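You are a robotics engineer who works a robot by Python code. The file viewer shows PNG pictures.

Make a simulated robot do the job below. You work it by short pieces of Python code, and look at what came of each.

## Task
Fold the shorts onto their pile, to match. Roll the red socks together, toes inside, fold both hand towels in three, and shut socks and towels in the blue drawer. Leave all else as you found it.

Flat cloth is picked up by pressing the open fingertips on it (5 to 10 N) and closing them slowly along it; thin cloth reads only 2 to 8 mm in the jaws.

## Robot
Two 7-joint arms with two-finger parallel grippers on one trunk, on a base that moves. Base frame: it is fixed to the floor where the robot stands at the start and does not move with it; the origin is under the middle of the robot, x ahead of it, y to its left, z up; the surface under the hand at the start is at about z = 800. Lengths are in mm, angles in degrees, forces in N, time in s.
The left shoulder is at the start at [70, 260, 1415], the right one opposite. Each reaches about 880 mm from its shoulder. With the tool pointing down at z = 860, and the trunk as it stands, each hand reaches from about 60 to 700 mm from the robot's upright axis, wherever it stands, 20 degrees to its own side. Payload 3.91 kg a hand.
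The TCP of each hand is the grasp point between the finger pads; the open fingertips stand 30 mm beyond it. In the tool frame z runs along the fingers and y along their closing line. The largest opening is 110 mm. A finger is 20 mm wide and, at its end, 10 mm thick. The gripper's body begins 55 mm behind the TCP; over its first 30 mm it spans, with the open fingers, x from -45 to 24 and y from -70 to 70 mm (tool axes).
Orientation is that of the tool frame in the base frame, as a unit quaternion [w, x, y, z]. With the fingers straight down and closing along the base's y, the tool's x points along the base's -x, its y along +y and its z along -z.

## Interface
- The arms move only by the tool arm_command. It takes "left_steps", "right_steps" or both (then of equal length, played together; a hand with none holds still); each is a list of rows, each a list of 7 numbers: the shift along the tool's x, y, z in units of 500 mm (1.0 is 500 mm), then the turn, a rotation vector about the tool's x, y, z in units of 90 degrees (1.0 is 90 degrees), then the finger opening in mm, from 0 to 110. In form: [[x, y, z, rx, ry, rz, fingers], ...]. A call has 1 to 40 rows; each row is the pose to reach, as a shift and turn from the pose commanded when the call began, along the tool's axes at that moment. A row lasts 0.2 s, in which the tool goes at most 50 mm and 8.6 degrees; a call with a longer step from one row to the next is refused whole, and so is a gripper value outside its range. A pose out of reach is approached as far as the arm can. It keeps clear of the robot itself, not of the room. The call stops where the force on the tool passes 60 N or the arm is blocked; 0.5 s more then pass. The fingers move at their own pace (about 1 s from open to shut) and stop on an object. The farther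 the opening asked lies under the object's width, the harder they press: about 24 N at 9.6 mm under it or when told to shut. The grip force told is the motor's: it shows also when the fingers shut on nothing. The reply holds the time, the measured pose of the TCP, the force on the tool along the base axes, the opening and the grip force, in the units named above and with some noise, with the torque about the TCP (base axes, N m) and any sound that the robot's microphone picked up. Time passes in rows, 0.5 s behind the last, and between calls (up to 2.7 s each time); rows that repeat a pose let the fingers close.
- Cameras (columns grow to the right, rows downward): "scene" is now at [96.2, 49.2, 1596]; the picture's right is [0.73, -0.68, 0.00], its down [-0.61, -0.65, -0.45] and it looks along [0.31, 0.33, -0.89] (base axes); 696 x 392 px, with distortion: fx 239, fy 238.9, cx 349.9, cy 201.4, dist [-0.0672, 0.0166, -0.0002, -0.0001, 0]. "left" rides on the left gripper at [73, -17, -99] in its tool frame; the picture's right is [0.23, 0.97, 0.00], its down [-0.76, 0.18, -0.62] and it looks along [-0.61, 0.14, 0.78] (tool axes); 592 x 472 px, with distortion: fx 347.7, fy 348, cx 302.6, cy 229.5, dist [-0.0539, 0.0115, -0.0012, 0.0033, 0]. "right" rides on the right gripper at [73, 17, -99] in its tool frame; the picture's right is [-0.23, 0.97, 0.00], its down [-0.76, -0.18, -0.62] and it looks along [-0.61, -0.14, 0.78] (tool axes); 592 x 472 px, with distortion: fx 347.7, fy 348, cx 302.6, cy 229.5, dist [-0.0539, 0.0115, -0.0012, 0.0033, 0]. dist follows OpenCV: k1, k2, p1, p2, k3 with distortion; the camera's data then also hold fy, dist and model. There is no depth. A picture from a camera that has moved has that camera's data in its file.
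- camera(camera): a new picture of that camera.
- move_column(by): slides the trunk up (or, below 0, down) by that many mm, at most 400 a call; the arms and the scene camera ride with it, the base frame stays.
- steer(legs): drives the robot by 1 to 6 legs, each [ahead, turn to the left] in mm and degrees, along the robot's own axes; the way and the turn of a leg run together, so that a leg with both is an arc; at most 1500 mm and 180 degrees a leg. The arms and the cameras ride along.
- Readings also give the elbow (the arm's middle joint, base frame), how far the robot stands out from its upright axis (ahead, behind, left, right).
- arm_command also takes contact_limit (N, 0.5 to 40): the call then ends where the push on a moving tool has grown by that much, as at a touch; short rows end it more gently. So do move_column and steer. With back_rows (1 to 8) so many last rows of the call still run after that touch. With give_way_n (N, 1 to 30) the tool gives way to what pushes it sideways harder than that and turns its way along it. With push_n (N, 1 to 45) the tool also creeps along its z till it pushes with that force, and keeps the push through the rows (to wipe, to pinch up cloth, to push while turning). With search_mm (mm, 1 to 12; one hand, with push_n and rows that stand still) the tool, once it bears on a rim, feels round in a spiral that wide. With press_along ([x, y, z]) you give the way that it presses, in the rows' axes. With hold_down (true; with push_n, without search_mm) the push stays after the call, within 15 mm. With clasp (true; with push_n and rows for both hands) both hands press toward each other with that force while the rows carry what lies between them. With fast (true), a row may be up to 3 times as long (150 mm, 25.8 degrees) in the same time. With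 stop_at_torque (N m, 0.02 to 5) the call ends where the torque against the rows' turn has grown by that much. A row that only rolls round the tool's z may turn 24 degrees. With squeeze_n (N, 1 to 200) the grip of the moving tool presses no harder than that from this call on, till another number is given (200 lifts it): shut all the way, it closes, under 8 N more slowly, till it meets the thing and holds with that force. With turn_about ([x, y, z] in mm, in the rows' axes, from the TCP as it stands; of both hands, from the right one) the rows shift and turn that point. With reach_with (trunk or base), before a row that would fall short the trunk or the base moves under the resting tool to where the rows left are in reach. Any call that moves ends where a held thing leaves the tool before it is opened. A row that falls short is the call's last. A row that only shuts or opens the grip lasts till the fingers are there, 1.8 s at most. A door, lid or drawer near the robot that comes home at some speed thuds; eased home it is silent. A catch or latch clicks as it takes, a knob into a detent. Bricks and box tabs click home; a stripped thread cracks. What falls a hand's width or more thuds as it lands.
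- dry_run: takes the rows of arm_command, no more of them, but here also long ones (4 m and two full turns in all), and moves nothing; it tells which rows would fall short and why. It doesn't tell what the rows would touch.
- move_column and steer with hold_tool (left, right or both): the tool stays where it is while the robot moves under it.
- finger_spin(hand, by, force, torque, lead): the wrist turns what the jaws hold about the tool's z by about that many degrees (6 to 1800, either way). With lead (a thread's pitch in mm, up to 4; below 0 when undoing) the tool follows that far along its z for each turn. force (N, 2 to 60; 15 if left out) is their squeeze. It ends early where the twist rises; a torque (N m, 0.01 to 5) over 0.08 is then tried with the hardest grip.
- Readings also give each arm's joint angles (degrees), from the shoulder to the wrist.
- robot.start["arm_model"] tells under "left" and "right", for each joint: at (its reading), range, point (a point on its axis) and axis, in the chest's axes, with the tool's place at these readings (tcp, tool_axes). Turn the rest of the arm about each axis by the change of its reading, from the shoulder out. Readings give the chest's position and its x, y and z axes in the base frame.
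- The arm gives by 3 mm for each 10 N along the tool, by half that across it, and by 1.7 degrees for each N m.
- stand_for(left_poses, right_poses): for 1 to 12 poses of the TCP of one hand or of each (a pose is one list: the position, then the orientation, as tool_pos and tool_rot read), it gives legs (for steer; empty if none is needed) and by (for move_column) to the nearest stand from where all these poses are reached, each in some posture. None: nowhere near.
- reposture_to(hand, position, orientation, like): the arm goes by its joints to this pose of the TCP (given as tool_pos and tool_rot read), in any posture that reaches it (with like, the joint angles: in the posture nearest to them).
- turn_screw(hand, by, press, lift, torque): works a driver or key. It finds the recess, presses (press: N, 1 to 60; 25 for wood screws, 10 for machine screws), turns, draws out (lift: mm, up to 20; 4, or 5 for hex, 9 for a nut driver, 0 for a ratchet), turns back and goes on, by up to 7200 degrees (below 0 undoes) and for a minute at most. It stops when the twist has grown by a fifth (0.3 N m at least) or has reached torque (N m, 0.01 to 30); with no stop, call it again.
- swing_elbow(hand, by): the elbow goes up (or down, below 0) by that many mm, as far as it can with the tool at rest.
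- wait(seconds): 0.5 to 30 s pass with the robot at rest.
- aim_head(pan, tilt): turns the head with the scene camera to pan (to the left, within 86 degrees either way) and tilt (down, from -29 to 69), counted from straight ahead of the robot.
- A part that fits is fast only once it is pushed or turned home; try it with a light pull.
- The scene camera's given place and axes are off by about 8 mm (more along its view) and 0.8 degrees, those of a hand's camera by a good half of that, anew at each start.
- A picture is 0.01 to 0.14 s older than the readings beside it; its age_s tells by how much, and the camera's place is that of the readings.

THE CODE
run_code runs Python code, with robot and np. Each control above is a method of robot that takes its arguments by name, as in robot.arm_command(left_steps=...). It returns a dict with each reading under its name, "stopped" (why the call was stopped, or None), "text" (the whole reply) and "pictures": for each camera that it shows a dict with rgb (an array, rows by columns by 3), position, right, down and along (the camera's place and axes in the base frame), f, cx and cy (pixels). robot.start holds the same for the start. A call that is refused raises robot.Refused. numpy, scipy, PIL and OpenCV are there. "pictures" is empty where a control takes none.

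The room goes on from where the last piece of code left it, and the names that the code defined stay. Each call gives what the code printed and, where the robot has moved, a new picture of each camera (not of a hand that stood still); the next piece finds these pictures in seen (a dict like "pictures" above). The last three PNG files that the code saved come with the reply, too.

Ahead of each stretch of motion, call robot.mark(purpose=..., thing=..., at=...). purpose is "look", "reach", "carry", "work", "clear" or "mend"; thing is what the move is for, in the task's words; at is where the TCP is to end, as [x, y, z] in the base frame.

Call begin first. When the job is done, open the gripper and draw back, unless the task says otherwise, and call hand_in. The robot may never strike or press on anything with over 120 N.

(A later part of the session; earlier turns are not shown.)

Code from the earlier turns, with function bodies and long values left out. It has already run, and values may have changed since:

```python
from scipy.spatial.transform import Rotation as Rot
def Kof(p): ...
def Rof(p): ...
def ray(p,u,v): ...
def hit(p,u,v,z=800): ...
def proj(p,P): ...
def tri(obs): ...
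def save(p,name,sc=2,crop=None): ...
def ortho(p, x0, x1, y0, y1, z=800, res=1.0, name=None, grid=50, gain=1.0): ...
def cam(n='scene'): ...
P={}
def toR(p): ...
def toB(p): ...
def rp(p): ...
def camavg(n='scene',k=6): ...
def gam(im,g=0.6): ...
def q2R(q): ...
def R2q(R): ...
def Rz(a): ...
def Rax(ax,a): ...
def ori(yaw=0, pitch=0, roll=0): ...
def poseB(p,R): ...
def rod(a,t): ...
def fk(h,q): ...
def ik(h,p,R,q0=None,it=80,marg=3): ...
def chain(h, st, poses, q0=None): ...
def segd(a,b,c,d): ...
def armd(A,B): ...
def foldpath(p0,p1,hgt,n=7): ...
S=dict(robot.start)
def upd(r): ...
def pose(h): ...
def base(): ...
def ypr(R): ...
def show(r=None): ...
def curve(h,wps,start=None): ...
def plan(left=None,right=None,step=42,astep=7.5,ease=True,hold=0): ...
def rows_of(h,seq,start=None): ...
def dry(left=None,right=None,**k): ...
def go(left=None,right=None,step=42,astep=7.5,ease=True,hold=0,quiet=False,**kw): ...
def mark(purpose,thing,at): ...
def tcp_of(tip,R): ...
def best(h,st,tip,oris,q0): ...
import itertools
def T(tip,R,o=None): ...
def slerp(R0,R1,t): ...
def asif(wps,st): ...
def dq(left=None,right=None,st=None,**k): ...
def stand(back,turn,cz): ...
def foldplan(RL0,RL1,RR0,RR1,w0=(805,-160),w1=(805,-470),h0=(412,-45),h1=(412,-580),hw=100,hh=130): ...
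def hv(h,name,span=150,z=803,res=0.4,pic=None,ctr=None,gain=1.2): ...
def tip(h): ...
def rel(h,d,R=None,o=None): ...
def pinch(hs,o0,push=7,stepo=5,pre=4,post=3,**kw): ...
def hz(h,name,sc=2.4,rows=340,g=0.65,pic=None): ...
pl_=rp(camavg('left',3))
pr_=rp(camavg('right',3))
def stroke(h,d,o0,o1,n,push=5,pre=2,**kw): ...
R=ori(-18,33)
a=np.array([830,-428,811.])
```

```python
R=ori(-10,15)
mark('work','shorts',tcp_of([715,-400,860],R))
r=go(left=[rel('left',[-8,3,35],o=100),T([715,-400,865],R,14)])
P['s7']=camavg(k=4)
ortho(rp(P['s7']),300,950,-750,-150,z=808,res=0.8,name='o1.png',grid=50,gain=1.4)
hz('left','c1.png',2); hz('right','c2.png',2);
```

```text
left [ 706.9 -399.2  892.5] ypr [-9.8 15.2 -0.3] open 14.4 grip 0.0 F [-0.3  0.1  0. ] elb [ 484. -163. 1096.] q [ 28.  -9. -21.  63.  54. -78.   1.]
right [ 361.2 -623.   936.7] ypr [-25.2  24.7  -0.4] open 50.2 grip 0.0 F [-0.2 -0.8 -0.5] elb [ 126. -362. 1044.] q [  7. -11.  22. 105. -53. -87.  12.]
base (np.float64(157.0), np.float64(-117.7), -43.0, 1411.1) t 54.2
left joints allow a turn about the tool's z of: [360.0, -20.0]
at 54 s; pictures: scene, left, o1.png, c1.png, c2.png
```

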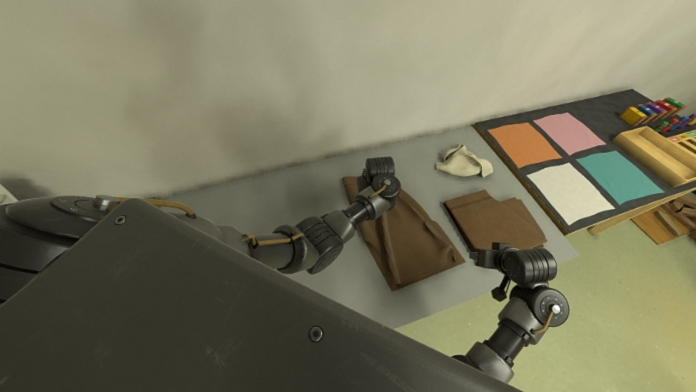

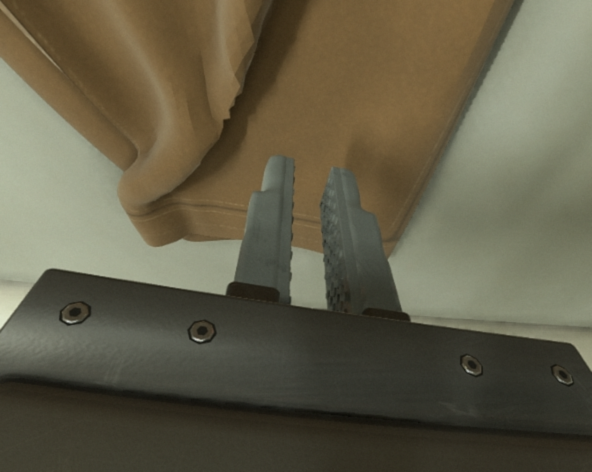

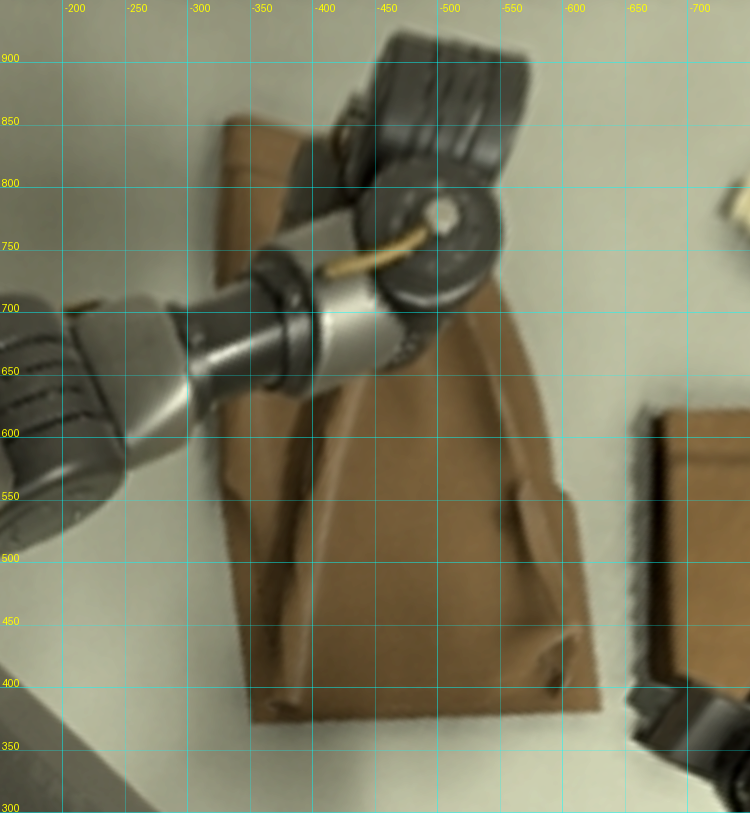

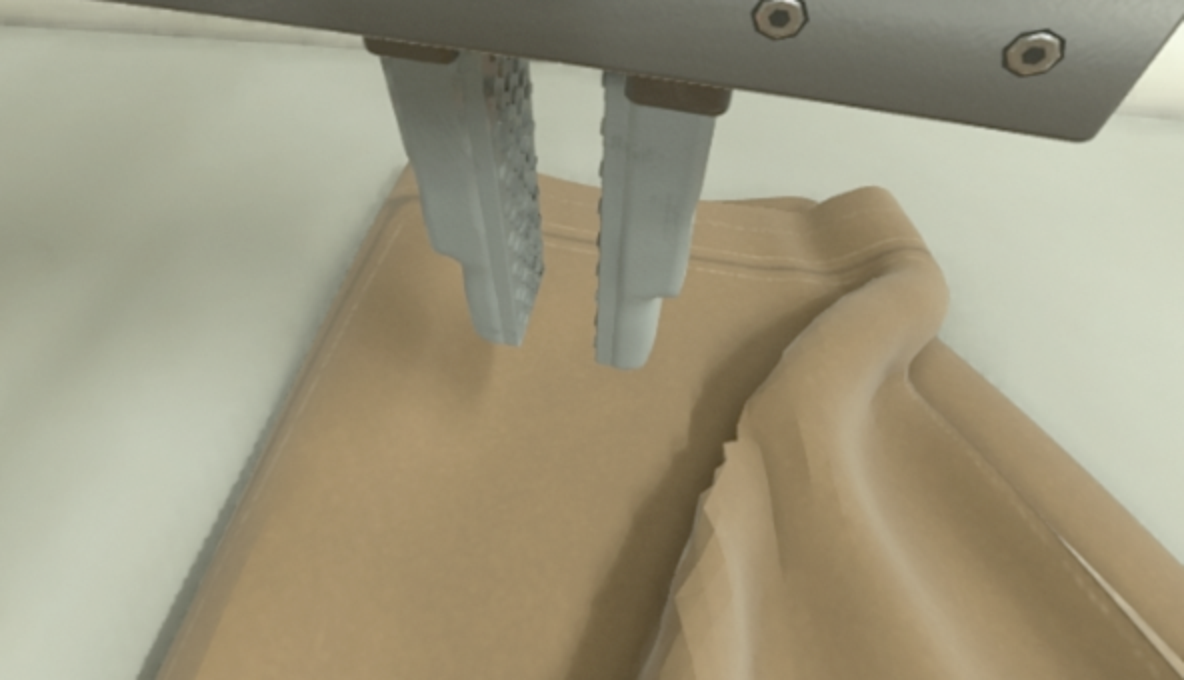

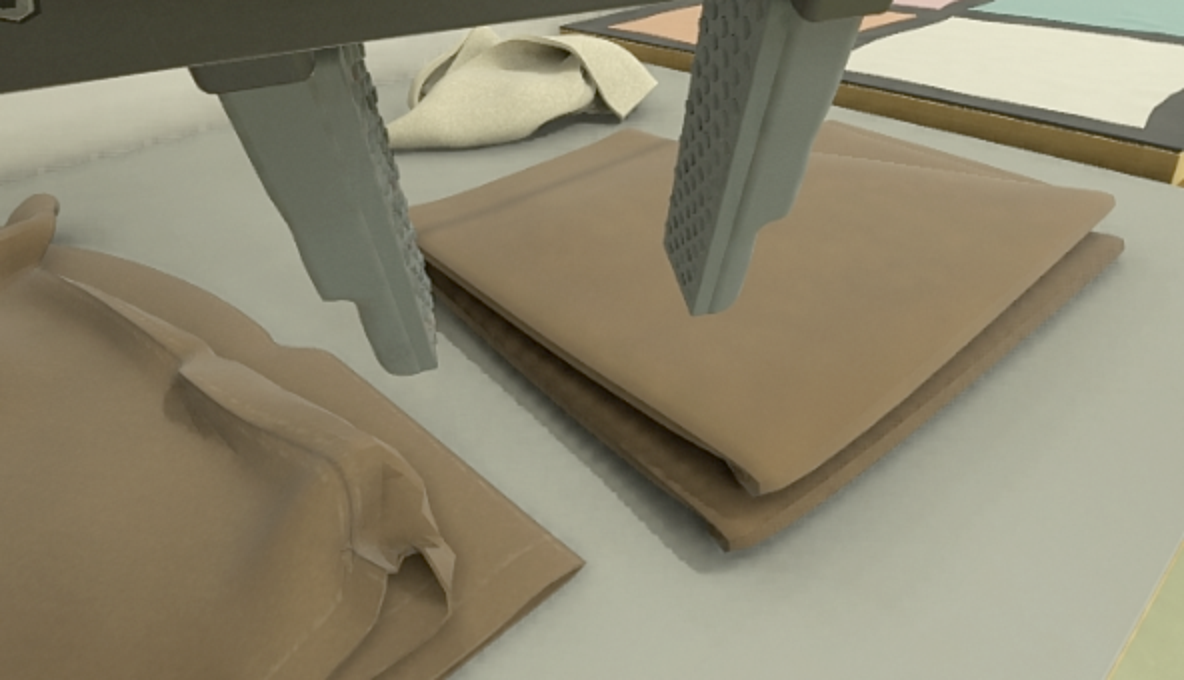

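```python
R=ori(-5,20); a=np.array([738,-418,810.])
print(dq(left=[T(a+[0,0,12],R,8),T(a,R,8),T(a-50*R[:,1],R,110)]))
mark('work','shorts',tcp_of(a,R))
r=go(left=[T(a+[0,0,12],R,8)],quiet=True)
r=go(left=[rel('left',[0,0,-18])],step=8,ease=False,contact_limit=2.5,quiet=True); print(tip('left'))
r=stroke('left',-50*R[:,1],8,110,10,push=4)
hz('left','c1.png',2); hz('right','c2.png',2);
```

```text
OK /4
STOPPED: stopped in row 3 (left hand): the force on the tool changed by as much as was asked; the commanded pose now lies on the row's line, as far along as the tool got
left [ 727.7 -417.4  836.6] ypr [-5.2 19.9  0. ] open 7.6 grip 0.0 F [-0.  -0.5  1.2] elb [ 485. -197. 1119.] q [ 33. -13. -11.  41.  41. -57.  15.]
right [ 360.9 -623.   936.6] ypr [-25.2  24.7  -0.4] open 50.2 grip 0.1 F [-0.  -0.3 -0.7] elb [ 126. -362. 1044.] q [  7. -11.  22. 105. -53. -87.  12.]
base (np.float64(157.0), np.float64(-117.7), -43.0, 1411.0) t 56.5
left joints allow a turn about the tool's z of: [360.0, 0.0]
stopped in row 3 (left hand): the force on the tool changed by as much as was asked; the commanded pose now lies on the row's line, as far along as the tool got
[ 737.8 -418.3  808.4]
left [ 723.4 -466.3  836.2] ypr [-5.1 19.9  0.2] open 108.8 grip 0.0 F [0.4 2.1 4. ] elb [ 520. -254. 1190.] q [ 48. -16. -14.  11.  26. -47.  38.]
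right [ 360.5 -622.6  937.1] ypr [-25.3  24.9  -0.4] open 50.2 grip 0.0 F [ 0.2 -0.3 -0.5] elb [ 126. -362. 1044.] q [  7. -11.  22. 105. -53. -87.  12.]
base (np.float64(157.0), np.float64(-117.7), -43.0, 1411.1) t 59.6
left joints allow a turn about the tool's z of: [270.0, -130.0]
[ 733.6 -467.1  808. ]
at 60 s; pictures: scene, left, c1.png, c2.png
```

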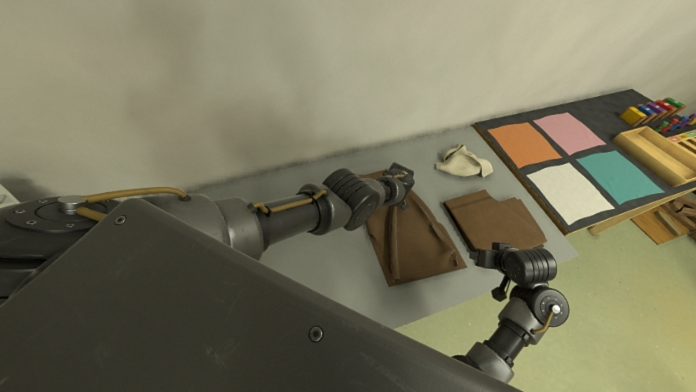

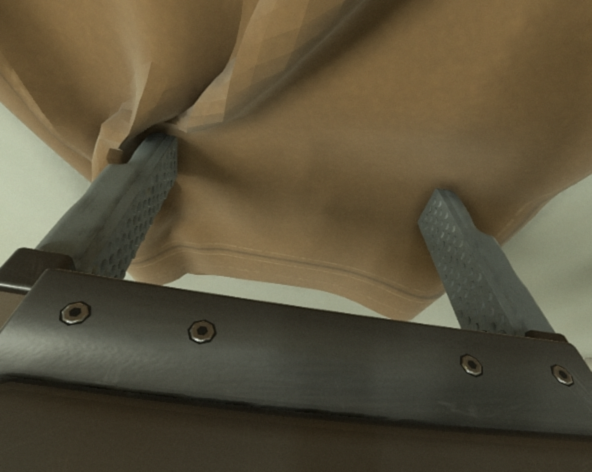

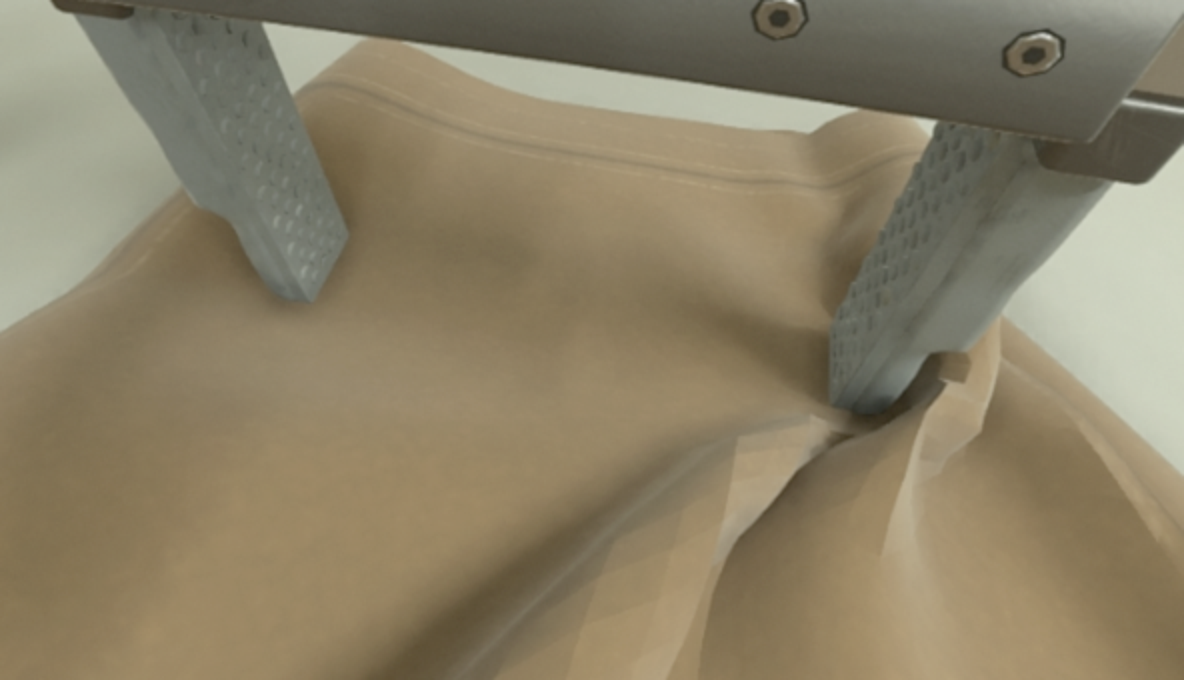

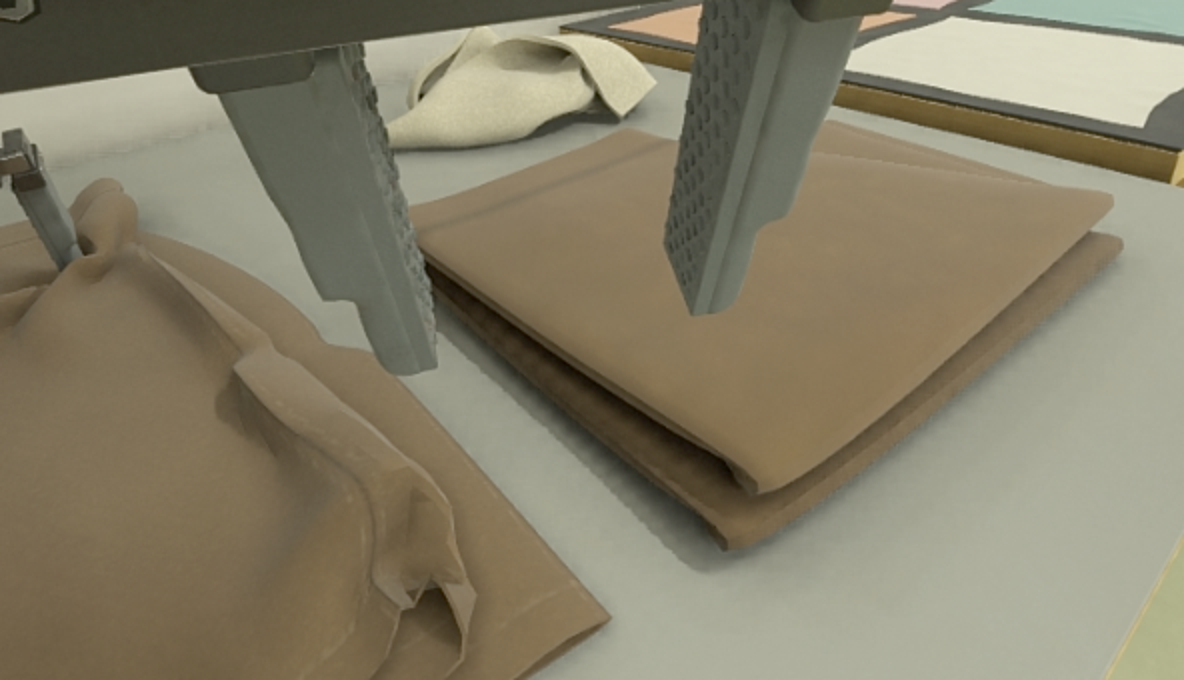

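```python
R=ori(-25,15)
mark('clear','shorts',tcp_of([600,-260,900],R))
r=go(left=[rel('left',[-5,8,40],o=104),T([600,-260,900],R,80)])
P['s7']=camavg(k=6)
ortho(rp(P['s7']),300,950,-750,-150,z=808,res=0.7,name='o1.png',grid=50,gain=1.5)
hz('left','c1.png',2); hz('right','c2.png',2);
```

```text
left [ 593.5 -256.6  927.1] ypr [-25.2  15.   -0.2] open 81.0 grip 0.0 F [-0.3 -0.1 -0.4] elb [ 478.   57. 1045.] q [  3.  16. -35. 114.  21. -99.  34.]
right [ 361.1 -623.   936.8] ypr [-25.2  24.7  -0.4] open 50.2 grip 0.0 F [ 0.4 -0.6 -0.7] elb [ 126. -361. 1043.] q [  7. -12.  22. 105. -53. -87.  12.]
base (np.float64(157.0), np.float64(-117.7), -43.0, 1410.6) t 62.3
left joints allow a turn about the tool's z of: [240.0, -160.0]
at 62 s; pictures: scene, left, o1.png, c1.png, c2.png
```

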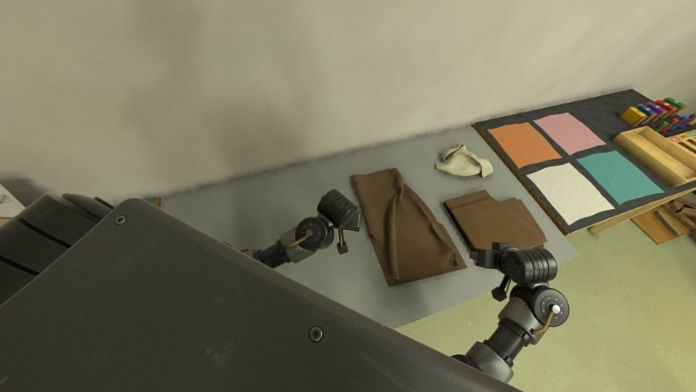

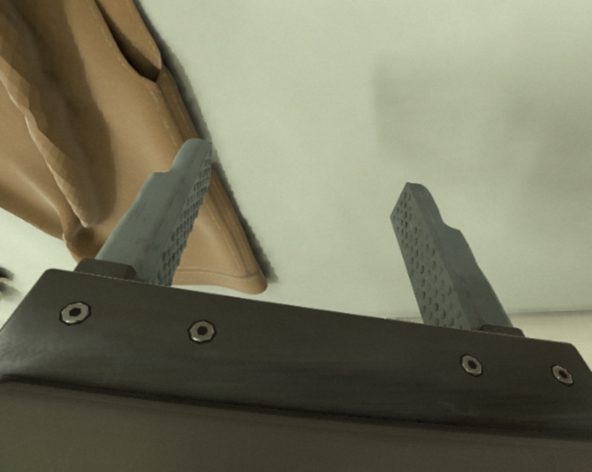

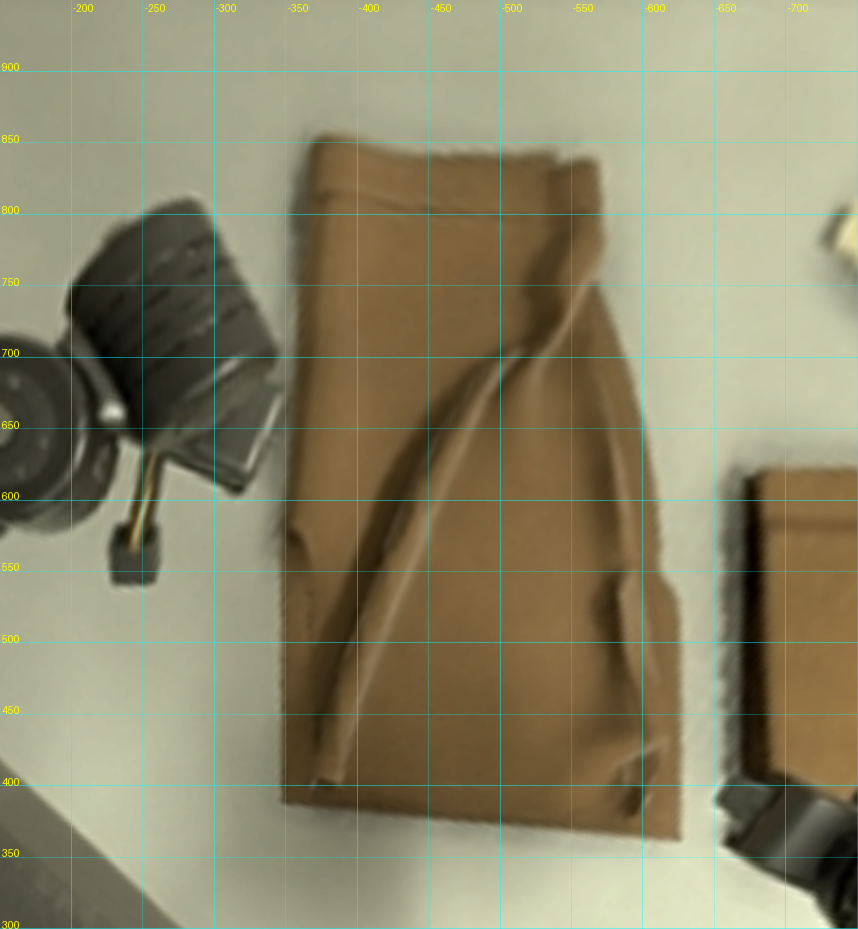

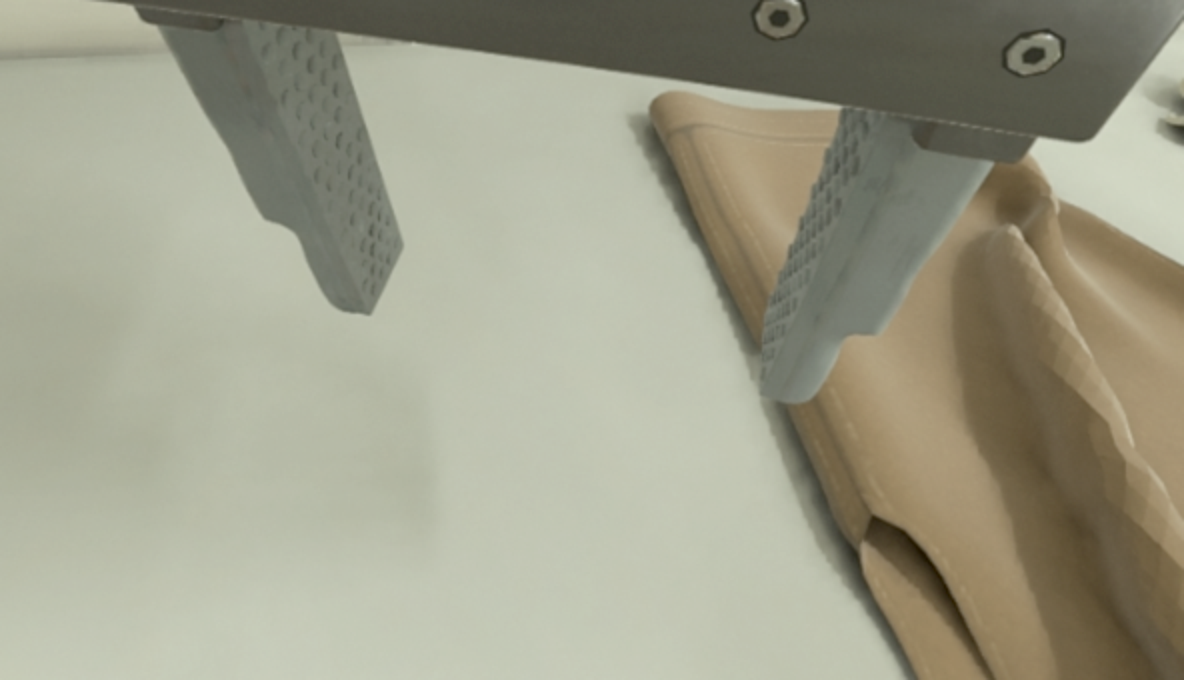

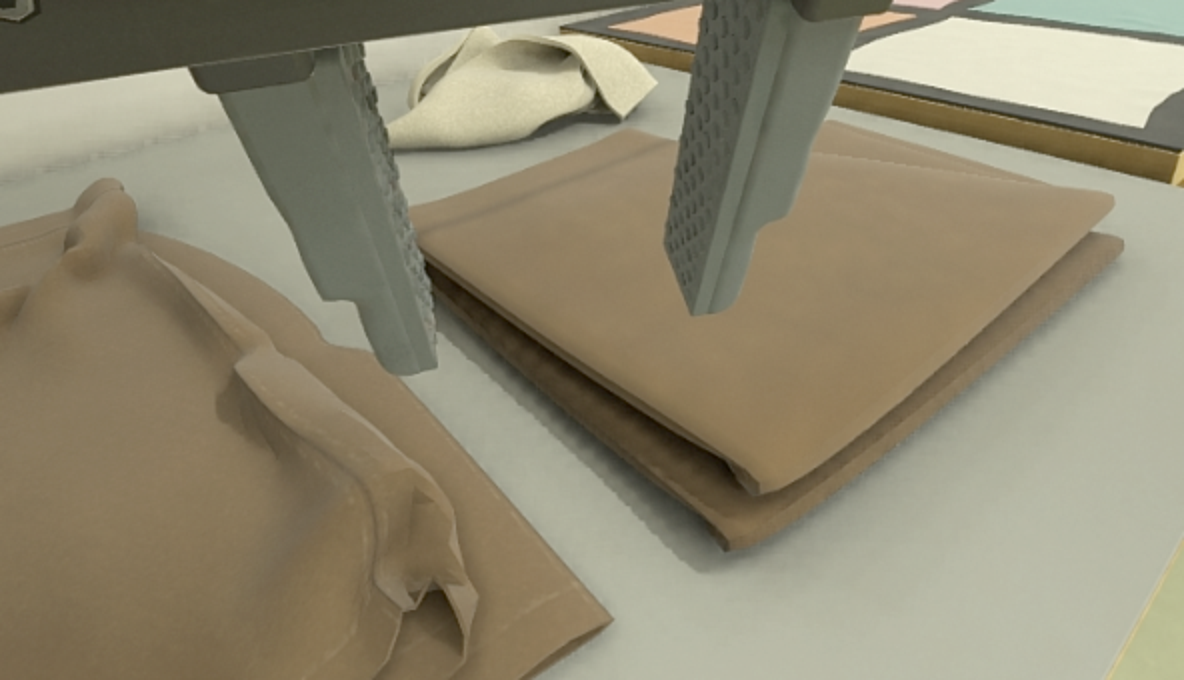

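```python
RH=ori(-95,22)
hold=[T([595,-365,850],RH,60),T([595,-372,812],RH,60)]
for Rs in(ori(-5,25,10),ori(20,25,0),ori(40,25,0)):
    sw=[T([560,-500,850],Rs,8),T([575,-478,810],Rs,8)]
    print(dq(left=hold+[hold[-1]]*3,right=sw+[T([565,-620,808],Rs,8),T([670,-520,830],Rs,8),T([690,-600,810],Rs,8)]))
```

```text
right hand : row 19, 20, 21 (row 19: the arm is stretched; short by 26.0 mm and 0.0 degrees; the last pose is in reach with the trunk moved by -150.0 mm) /21
right hand : row 19, 20, 21 (row 19: the arm is stretched; short by 29.0 mm and 0.0 degrees; the last pose is in reach with the trunk moved by -150.0 mm) /21
right hand : row 15, 16, 17, 18, 19, 20, 21 (row 15: the arm is stretched; short by 6.0 mm and 0.0 degrees; the last pose is in reach with the trunk moved by -200.0 mm) /21
at 62 s; pictures: scene
```

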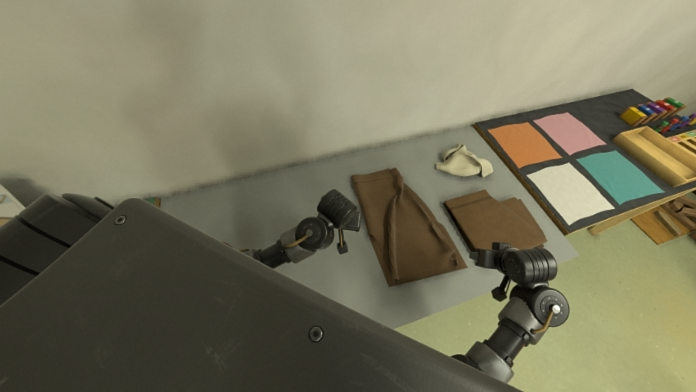

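```python
def press(h,n,rows=5,**kw):
    al=pose(h)[1].T@np.array([0,0,-1.]); o=float(S.get(h+'_cmd_open',S[h+'_opening']))
    r=upd(robot.arm_command(**{h+'_steps':[[0,0,0,0,0,0,o]]*rows},push_n=n,press_along=[float(x) for x in al],**kw)); return r
Rs=ori(-5,25,8)
mark('work','shorts',tcp_of([595,-372,810],RH))
r=go(left=[T([595,-362,860],RH,60),T([595,-372,820],RH,60)],right=[T([540,-510,875],Rs,8),T([585,-480,822],Rs,8)],quiet=True)
r=press('left',15,rows=6,hold_down=True); print(tip('left'),S['left_contact_force'])
r=stroke('right',[-12,-140,0],8,8,10,push=3,pre=6)
P['s7']=camavg(k=4)
ortho(rp(P['s7']),300,950,-750,-150,z=808,res=0.8,name='o1.png',grid=50,gain=1.5)
hz('left','c1.png',2); hz('right','c2.png',2);
```

```text
[ 598.  -335.8  848.6] [0.0, 0.2, -0.3]
left [ 595.8 -326.2  862.1] ypr [-70.9  20.   -1.1] open 60.0 grip 0.0 F [ 0.1 -0.  -0.1] elb [ 357.  -45. 1038.] q [ -1. -10.  -2.  97.   1. -79. -28.]
right [ 465.5 -686.4  897.4] ypr [-10.3  24.6   6.1] open 8.6 grip 0.1 F [-0.3 -0.5 -0.3] elb [ 159. -523. 1094.] q [ 28.   4.   6.  63. -58. -65.  17.]
base (np.float64(157.0), np.float64(-117.7), -43.0, 1410.8) t 71.1
left_still pressing with: 15
right joints allow a turn about the tool's z of: [110.0, -290.0]
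[ 478.3 -685.6  870.3]
at 71 s; pictures: scene, right, left, o1.png, c1.png, c2.png
```

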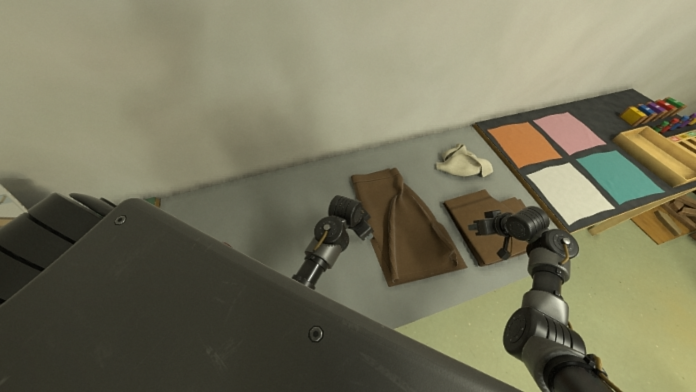

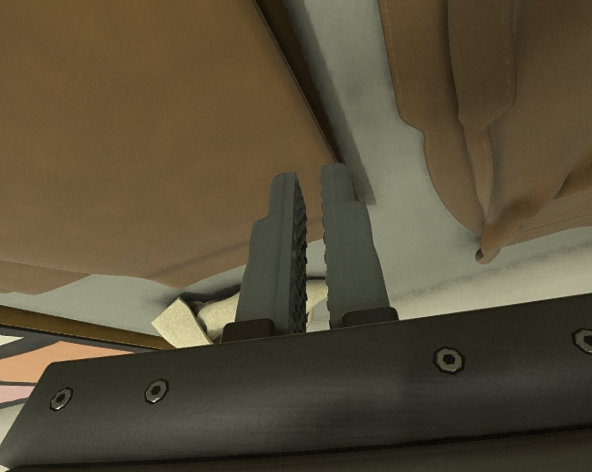

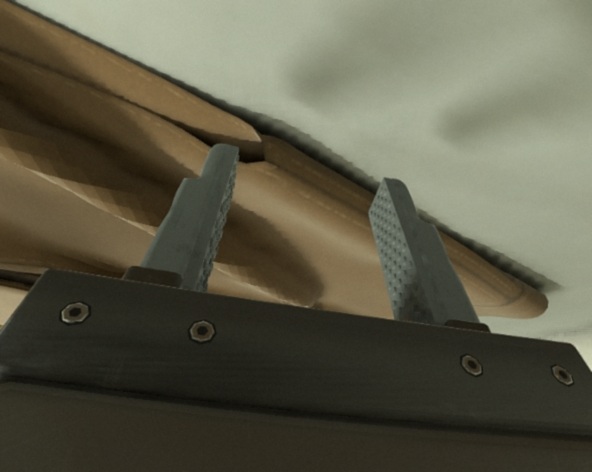

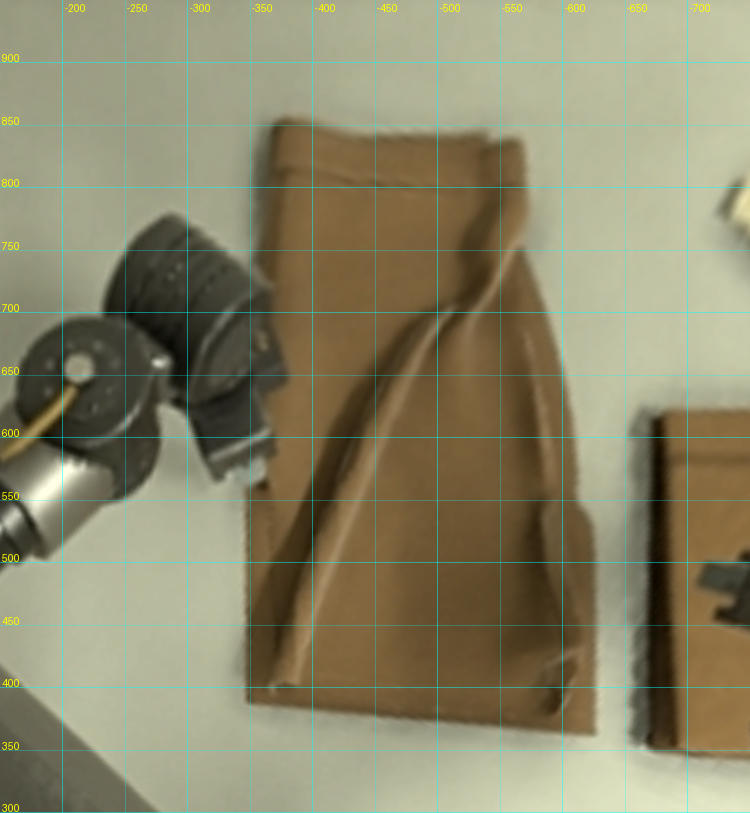

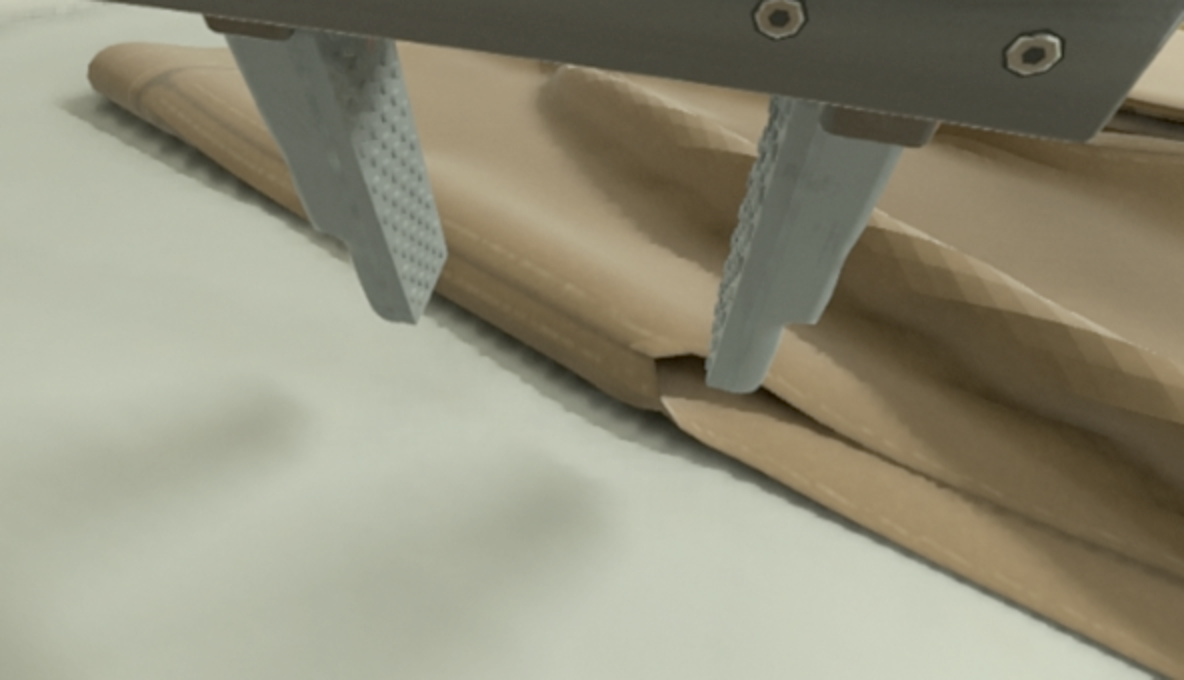

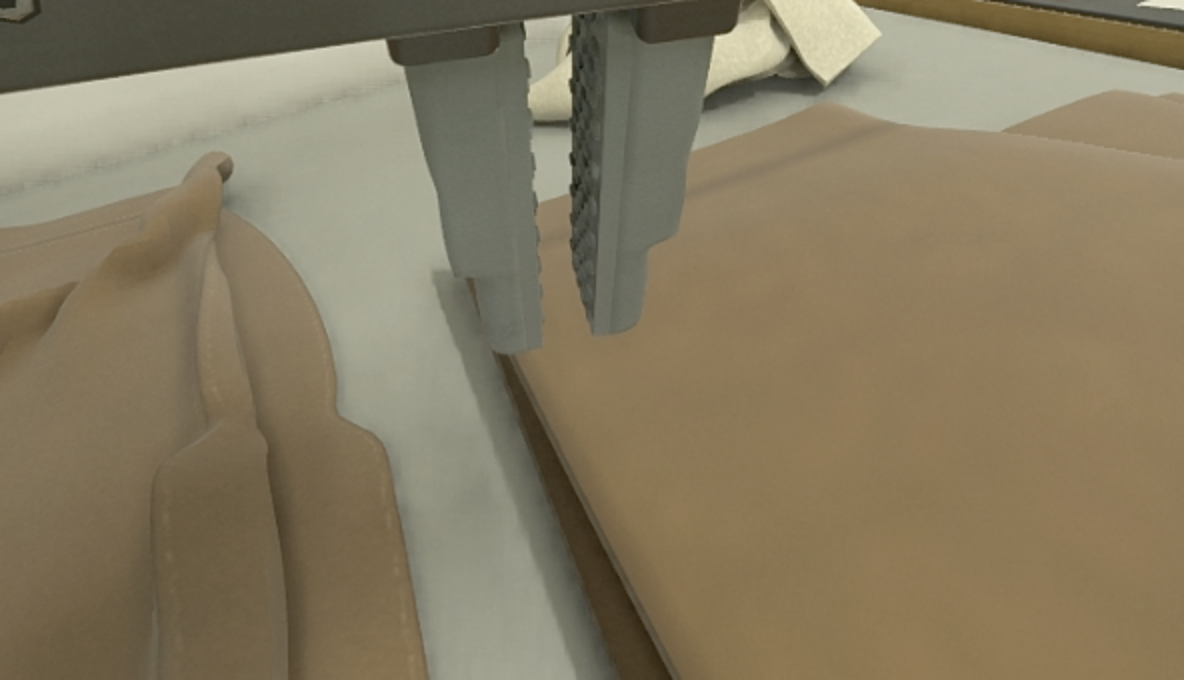

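```python
LOG=[]
def upd(r):
    LOG.append(r.get('text'))
    for k,v in r.items():
        if k not in('pictures',): S[k]=v
    return r
def extra(r): return [l for l in r['text'].split('\n') if l.split(':')[0] not in robot.start and l.strip() and 'joints allow' not in l]
def go(left=None,right=None,step=42,astep=7.5,ease=True,hold=0,quiet=False,check=True,**kw):
    pl=plan(left,right,step,astep,ease,hold); n=len(next(iter(pl.values())))
    parts=np.array_split(np.arange(n),int(np.ceil(n/40)))
    for idx in parts:
        r=upd(robot.arm_command(**{h+'_steps':rows_of(h,[s[i] for i in idx]) for h,s in pl.items()},**kw))
        for h,s in pl.items(): S[h+'_cmd_open']=float(s[idx[-1]][2])
        if r['stopped']: break
    touch=bool(r['stopped']) and 'contact_limit' in kw and 'changed by as much' in r['stopped']
    err=max(max(np.linalg.norm(pose(h)[0]-s[-1][0]),3*np.degrees(Rot.from_matrix(pose(h)[1].T@s[-1][1]).magnitude())) for h,s in pl.items())
    bad=check and not touch and (err>7 or r['stopped'])
    if not quiet or bad: show(r)
    elif not touch and extra(r): print(extra(r))
    if bad: raise RuntimeError('did not arrive, err %.0f'%err)
    return r
print(dq(left=[T([595,-372,820],RH,60)],right=[T([560,-520,860],Rs,8),T([585,-480,822],Rs,8)][-1:]))
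print(dq(left=[T([595,-372,820],RH,60)]))
print(dq(left=[T([595,-372,820],ori(-75,25),60)]))
print(dq(right=[T([560,-520,860],Rs,8),T([585,-480,822],Rs,8)]))
```

```text
OK /7
OK /5
OK /1
OK /7
at 71 s; pictures: scene
```

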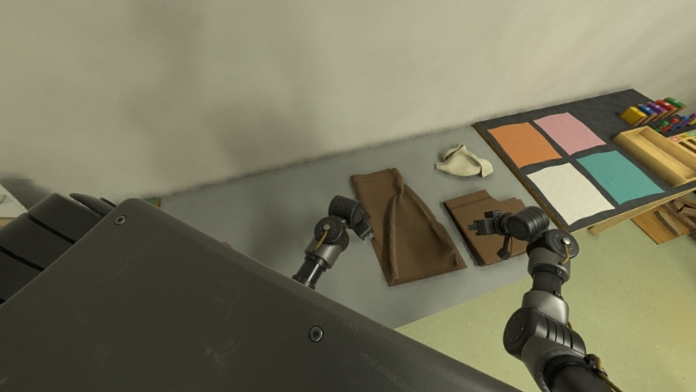

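```python
RH=ori(-80,25)
mark('work','shorts',tcp_of([595,-374,810],RH))
r=go(left=[T([597,-360,845],RH,60),T([595,-374,822],RH,60)],right=[T([560,-525,862],Rs,8),T([590,-484,822],Rs,8)])
r=press('left',15,rows=6,hold_down=True); print(tip('left'),S['left_contact_force'],extra(r))
assert S['left_contact_force'][2]>8
r=stroke('right',[-14,-140,0],8,8,10,push=3,pre=6)
P['s7']=camavg(k=4)
ortho(rp(P['s7']),300,950,-750,-150,z=808,res=0.8,name='o1.png',grid=50,gain=1.5)
hz('left','c1.png',2); hz('right','c2.png',2);
```

```text
left [ 592.9 -361.1  849.4] ypr [-79.6  25.   -0.2] open 60.0 grip 0.0 F [-0.3  0.2 -0.2] elb [ 389.  -43. 1037.] q [  3.  -7.  -2.  89. -24. -70. -12.]
right [ 576.7 -487.1  849.1] ypr [-4.8 25.1  7.7] open 8.6 grip 0.1 F [-0.7  0.1 -0.6] elb [ 207. -442. 1086.] q [ 25.  -7. -22.  58. -32. -57.  15.]
base (np.float64(157.0), np.float64(-117.7), -43.0, 1411.2) t 73.4
left joints allow a turn about the tool's z of: [290.0, -10.0]
right joints allow a turn about the tool's z of: [10.0, -300.0]
[ 595.  -373.9  807.9] [-1.3, -0.8, 14.5] ['left_mean force: [-0.52, -0.26, 6.63]', 'left_still pressing with: 15', 'right_mean force: [-0.47, -0.3, -0.61]']
left [ 592.6 -361.4  834.7] ypr [-80.1  25.5   0.8] open 59.6 grip 0.1 F [-2.  -0.  14.1] elb [ 395.  -36. 1036.] q [  3.  -5.  -5.  86. -21. -66. -12.]
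right [ 561.2 -626.5  835.6] ypr [-4.9 25.4  7.8] open 8.5 grip 0.1 F [-0.8 -0.2  0.2] elb [ 241. -529. 1147.] q [ 41.  -2. -14.  28. -35. -42.   3.]
base (np.float64(157.0), np.float64(-117.7), -43.0, 1411.2) t 79.1
left_still pressing with: 15
right joints allow a turn about the tool's z of: [120.0, -290.0]
[ 574.3 -623.5  808.7]
at 79 s; pictures: scene, right, left, o1.png, c1.png, c2.png
```

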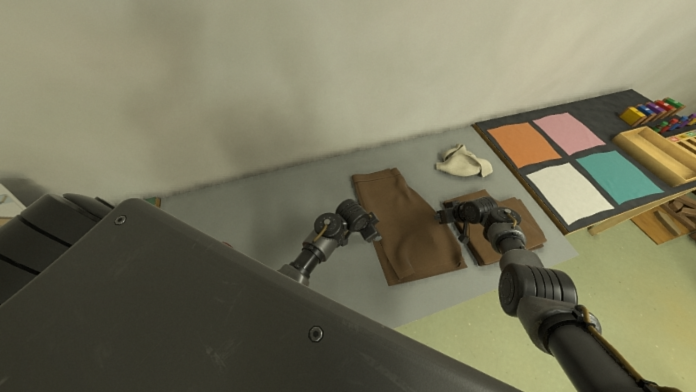

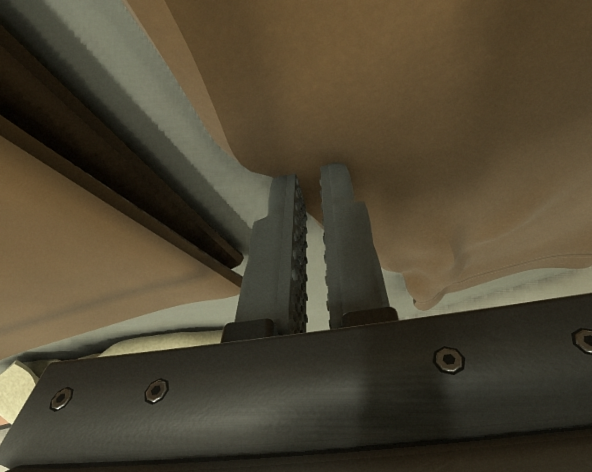

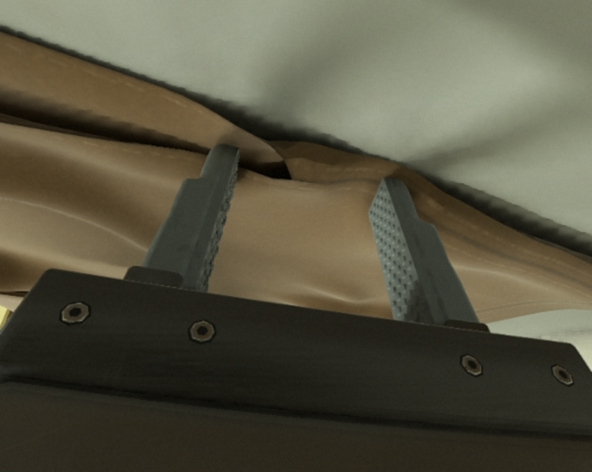

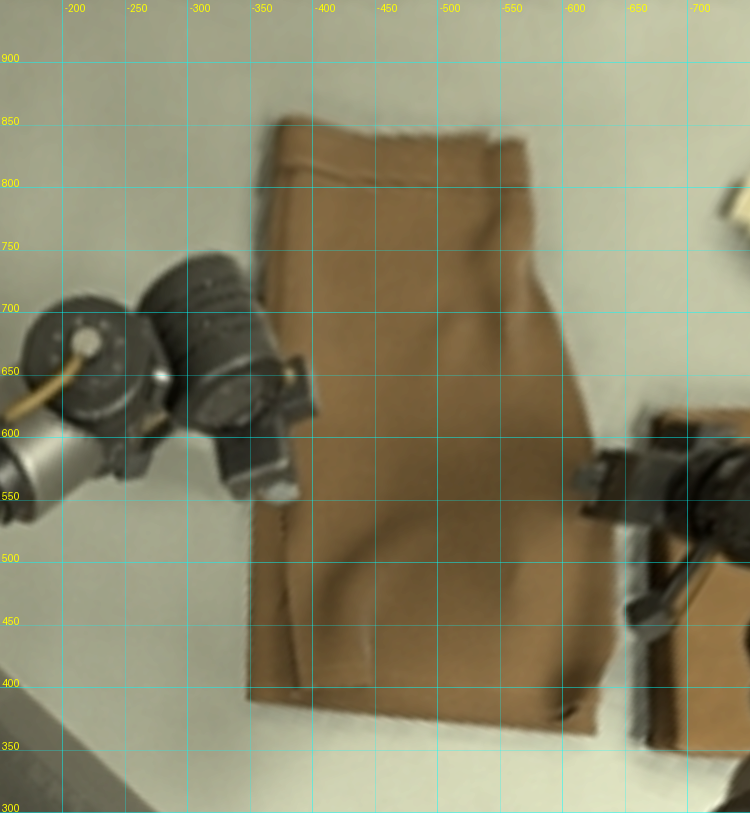

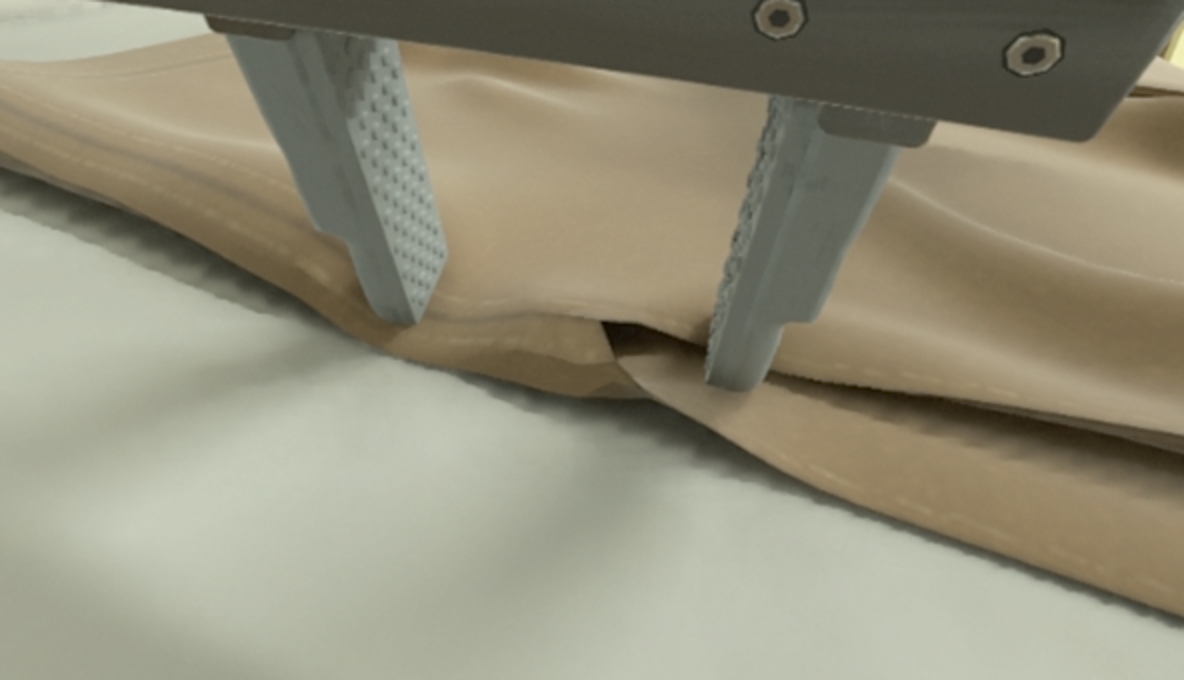

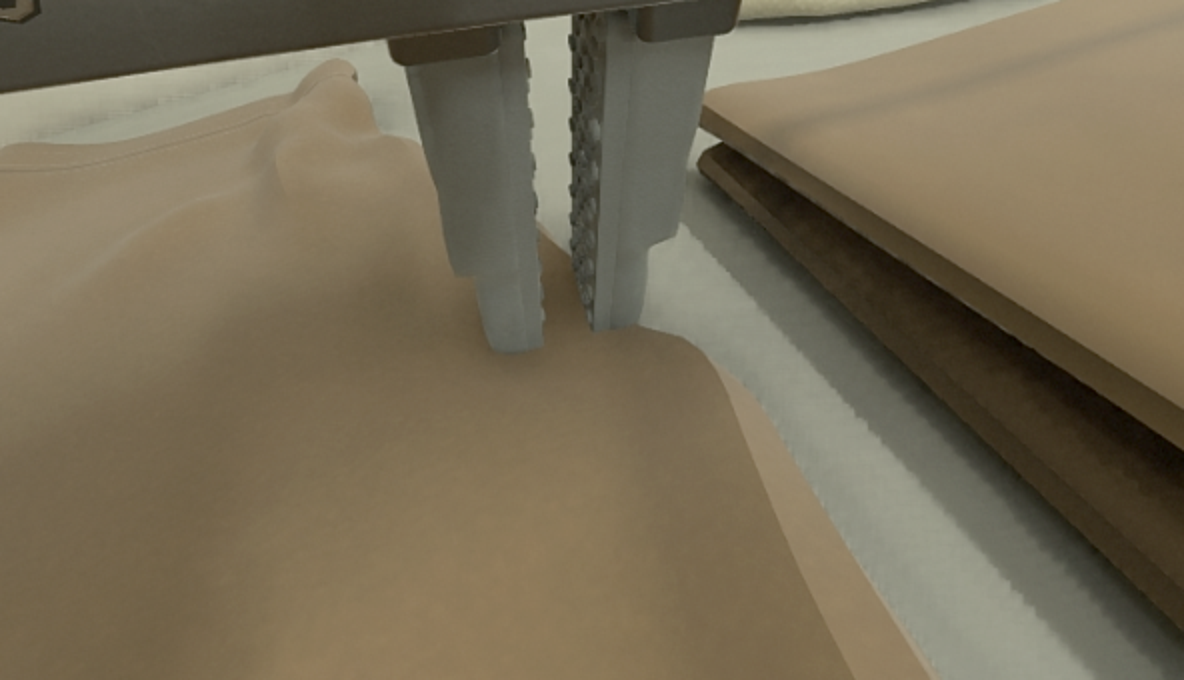

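```python
for z in(815,830):
    ortho(rp(P['s7']),300,700,-1050,-620,z=z,res=0.6,name='o%d.png'%z,grid=20,gain=1.5)
def oL(roll,pt=15,yaw=-90): return Rax([0,1,0],-roll)@ori(yaw,pt)
def oR(roll,pt=15,yaw=90): return Rax([0,1,0],-roll)@ori(yaw,pt)
lay=[(650,1110),(590,1075),(500,1005),(420,925),(355,850)]
def layplan(roll=40): return [T([u,-718,z],oL(roll),0) for u,z in lay],[T([u,-912,z],oR(roll),0) for u,z in lay]
def short(t): return 'OK' if t.startswith('OK') else t.replace('\n',' | ').replace('the arm would meet the robot\'s body','BODY').replace('the arm is stretched','STR')[:230]
for u0,v0,hd in itertools.product((-40,40),(-500,-620),(-10,-25,-40)):
    st=(u0,v0,hd,1411)
    Lp=[T([578,-405,870],oL(0),60),T([578,-405,808],oL(0),60),T([578,-405,950],oL(25),0),T([578,-420,1110],oL(40),0)]
    Rp=[T([558,-598,870],oR(0),60),T([558,-598,808],oR(0),60),T([558,-598,950],oR(25),0),T([558,-613,1110],oR(40),0)]
    L_,R_=layplan()
    print(st,'\n  pinch',short(dq(left=Lp,right=Rp,st=st)),'\n  lay',short(dq(left=L_,right=R_,st=st)))
```

```text
(-40, -500, -10, 1411) 
  pinch right hand : row 10, 11 (row 10: STR; short by 6.0 mm and 0.0 degrees) /19 
  lay OK
(-40, -500, -25, 1411) 
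  pinch left hand : row 17, 18, 19, 20, 21 (row 17: BODY; short by 40.0 mm and 5.0 degrees) | right hand : row 6, 7, 8, 9, 10, 11, 12, 13, 14, 15 (row 6: BODY; short by 16.0 mm and 4.0 degrees) /21 
  lay OK
(-40, -500, -40, 1411) 
  pinch right hand : row 6, 7, 8, 9, 10, 11, 12, 13, 14, 15, 16, 17, 18, 19, 20, 21 (row 6: BODY; short by 26.0 mm and 4.0 degrees) /24 
  lay right hand : row 7, 8, 9, 10, 11, 12, 13, 14, 15, 16 (row 7: STR; short by 20.0 mm and 3.0 degrees) /26
(-40, -620, -10, 1411) 
  pinch right hand : row 7, 8, 9, 10, 11, 12 (row 7: BODY; short by 19.0 mm and 7.0 degrees) /19 
  lay OK
(-40, -620, -25, 1411) 
  pinch right hand : row 6, 7, 8, 9, 10, 11, 12, 13, 14, 15, 16, 17, 18 (row 6: BODY; short by 26.0 mm and 4.0 degrees) /22 
  lay OK
(-40, -620, -40, 1411) 
  pinch left hand : row 6, 7, 8, 9, 10, 11, 12, 13, 14, 15, 16, 17, 18, 19, 20, 21, 22, 23, 24, 25, 26 (row 6: BODY; short by 35.0 mm and 1.0 degrees) | right hand : row 7, 8, 9, 10, 11, 12, 13, 14, 15, 16, 17, 18, 19, 20, 21, 22, 23, 24, 
  lay left hand : row 22, 23, 24, 25, 26 (row 22: joint 3, 5, 7 at its end (1 is at the shoulder); short by 42.0 mm and 1.0 degrees) | right hand : row 9, 10, 11, 12, 13, 14, 15, 16 (row 9: BODY; short by 13.0 mm and 3.0 degrees) /26
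(40, -500, -10, 1411) 
  pinch left hand : row 7, 8, 9, 14, 15, 16, 17, 18, 19 (row 7: BODY; short by 6.0 mm and 5.0 degrees) /19 
  lay OK
(40, -500, -25, 1411) 
  pinch right hand : row 11, 12, 13 (row 11: joint 2 at its end (1 is at the shoulder); short by 3.0 mm and 7.0 degrees) /21 
  lay OK
(40, -500, -40, 1411) 
  pinch left hand : row 22, 23, 24 (row 22: joint 4 at its end (1 is at the shoulder); short by 9.0 mm and 1.0 degrees; the last pose is in reach with the trunk moved by -400.0 mm) | right hand : row 8, 9, 10, 11, 12, 13, 14, 15, 16, 17,  
  lay left hand : row 15, 16, 17, 18, 19, 20, 21, 22, 23, 24, 25 (row 15: BODY; short by 6.0 mm and 3.0 degrees) /25
(40, -620, -10, 1411) 
  pinch right hand : row 11 (row 11: BODY; short by 30.0 mm and 1.0 degrees) /19 
  lay OK
(40, -620, -25, 1411) 
  pinch right hand : row 9, 10, 11, 12, 13, 14, 15, 16 (row 9: BODY; short by 30.0 mm and 7.0 degrees) /22 
  lay left hand : row 5, 6, 7, 8, 9, 10, 11, 12 (row 5: BODY; short by 42.0 mm and 4.0 degrees) /23
(40, -620, -40, 1411) 
  pinch left hand : row 25, 26 (row 25: joint 1, 4 at its end (1 is at the shoulder); short by 19.0 mm and 2.0 degrees; the last pose is in reach with the trunk moved by -350.0 mm) | right hand : row 9, 10, 11, 12, 13, 14, 15, 16, 17, 18, 
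  lay left hand : row 18, 19, 20, 21, 22, 23, 24, 25 (row 18: joint 3, 5, 7 at its end (1 is at the shoulder); short by 37.0 mm and 0.0 degrees) /25
at 79 s; pictures: scene, o815.png, o830.png
```

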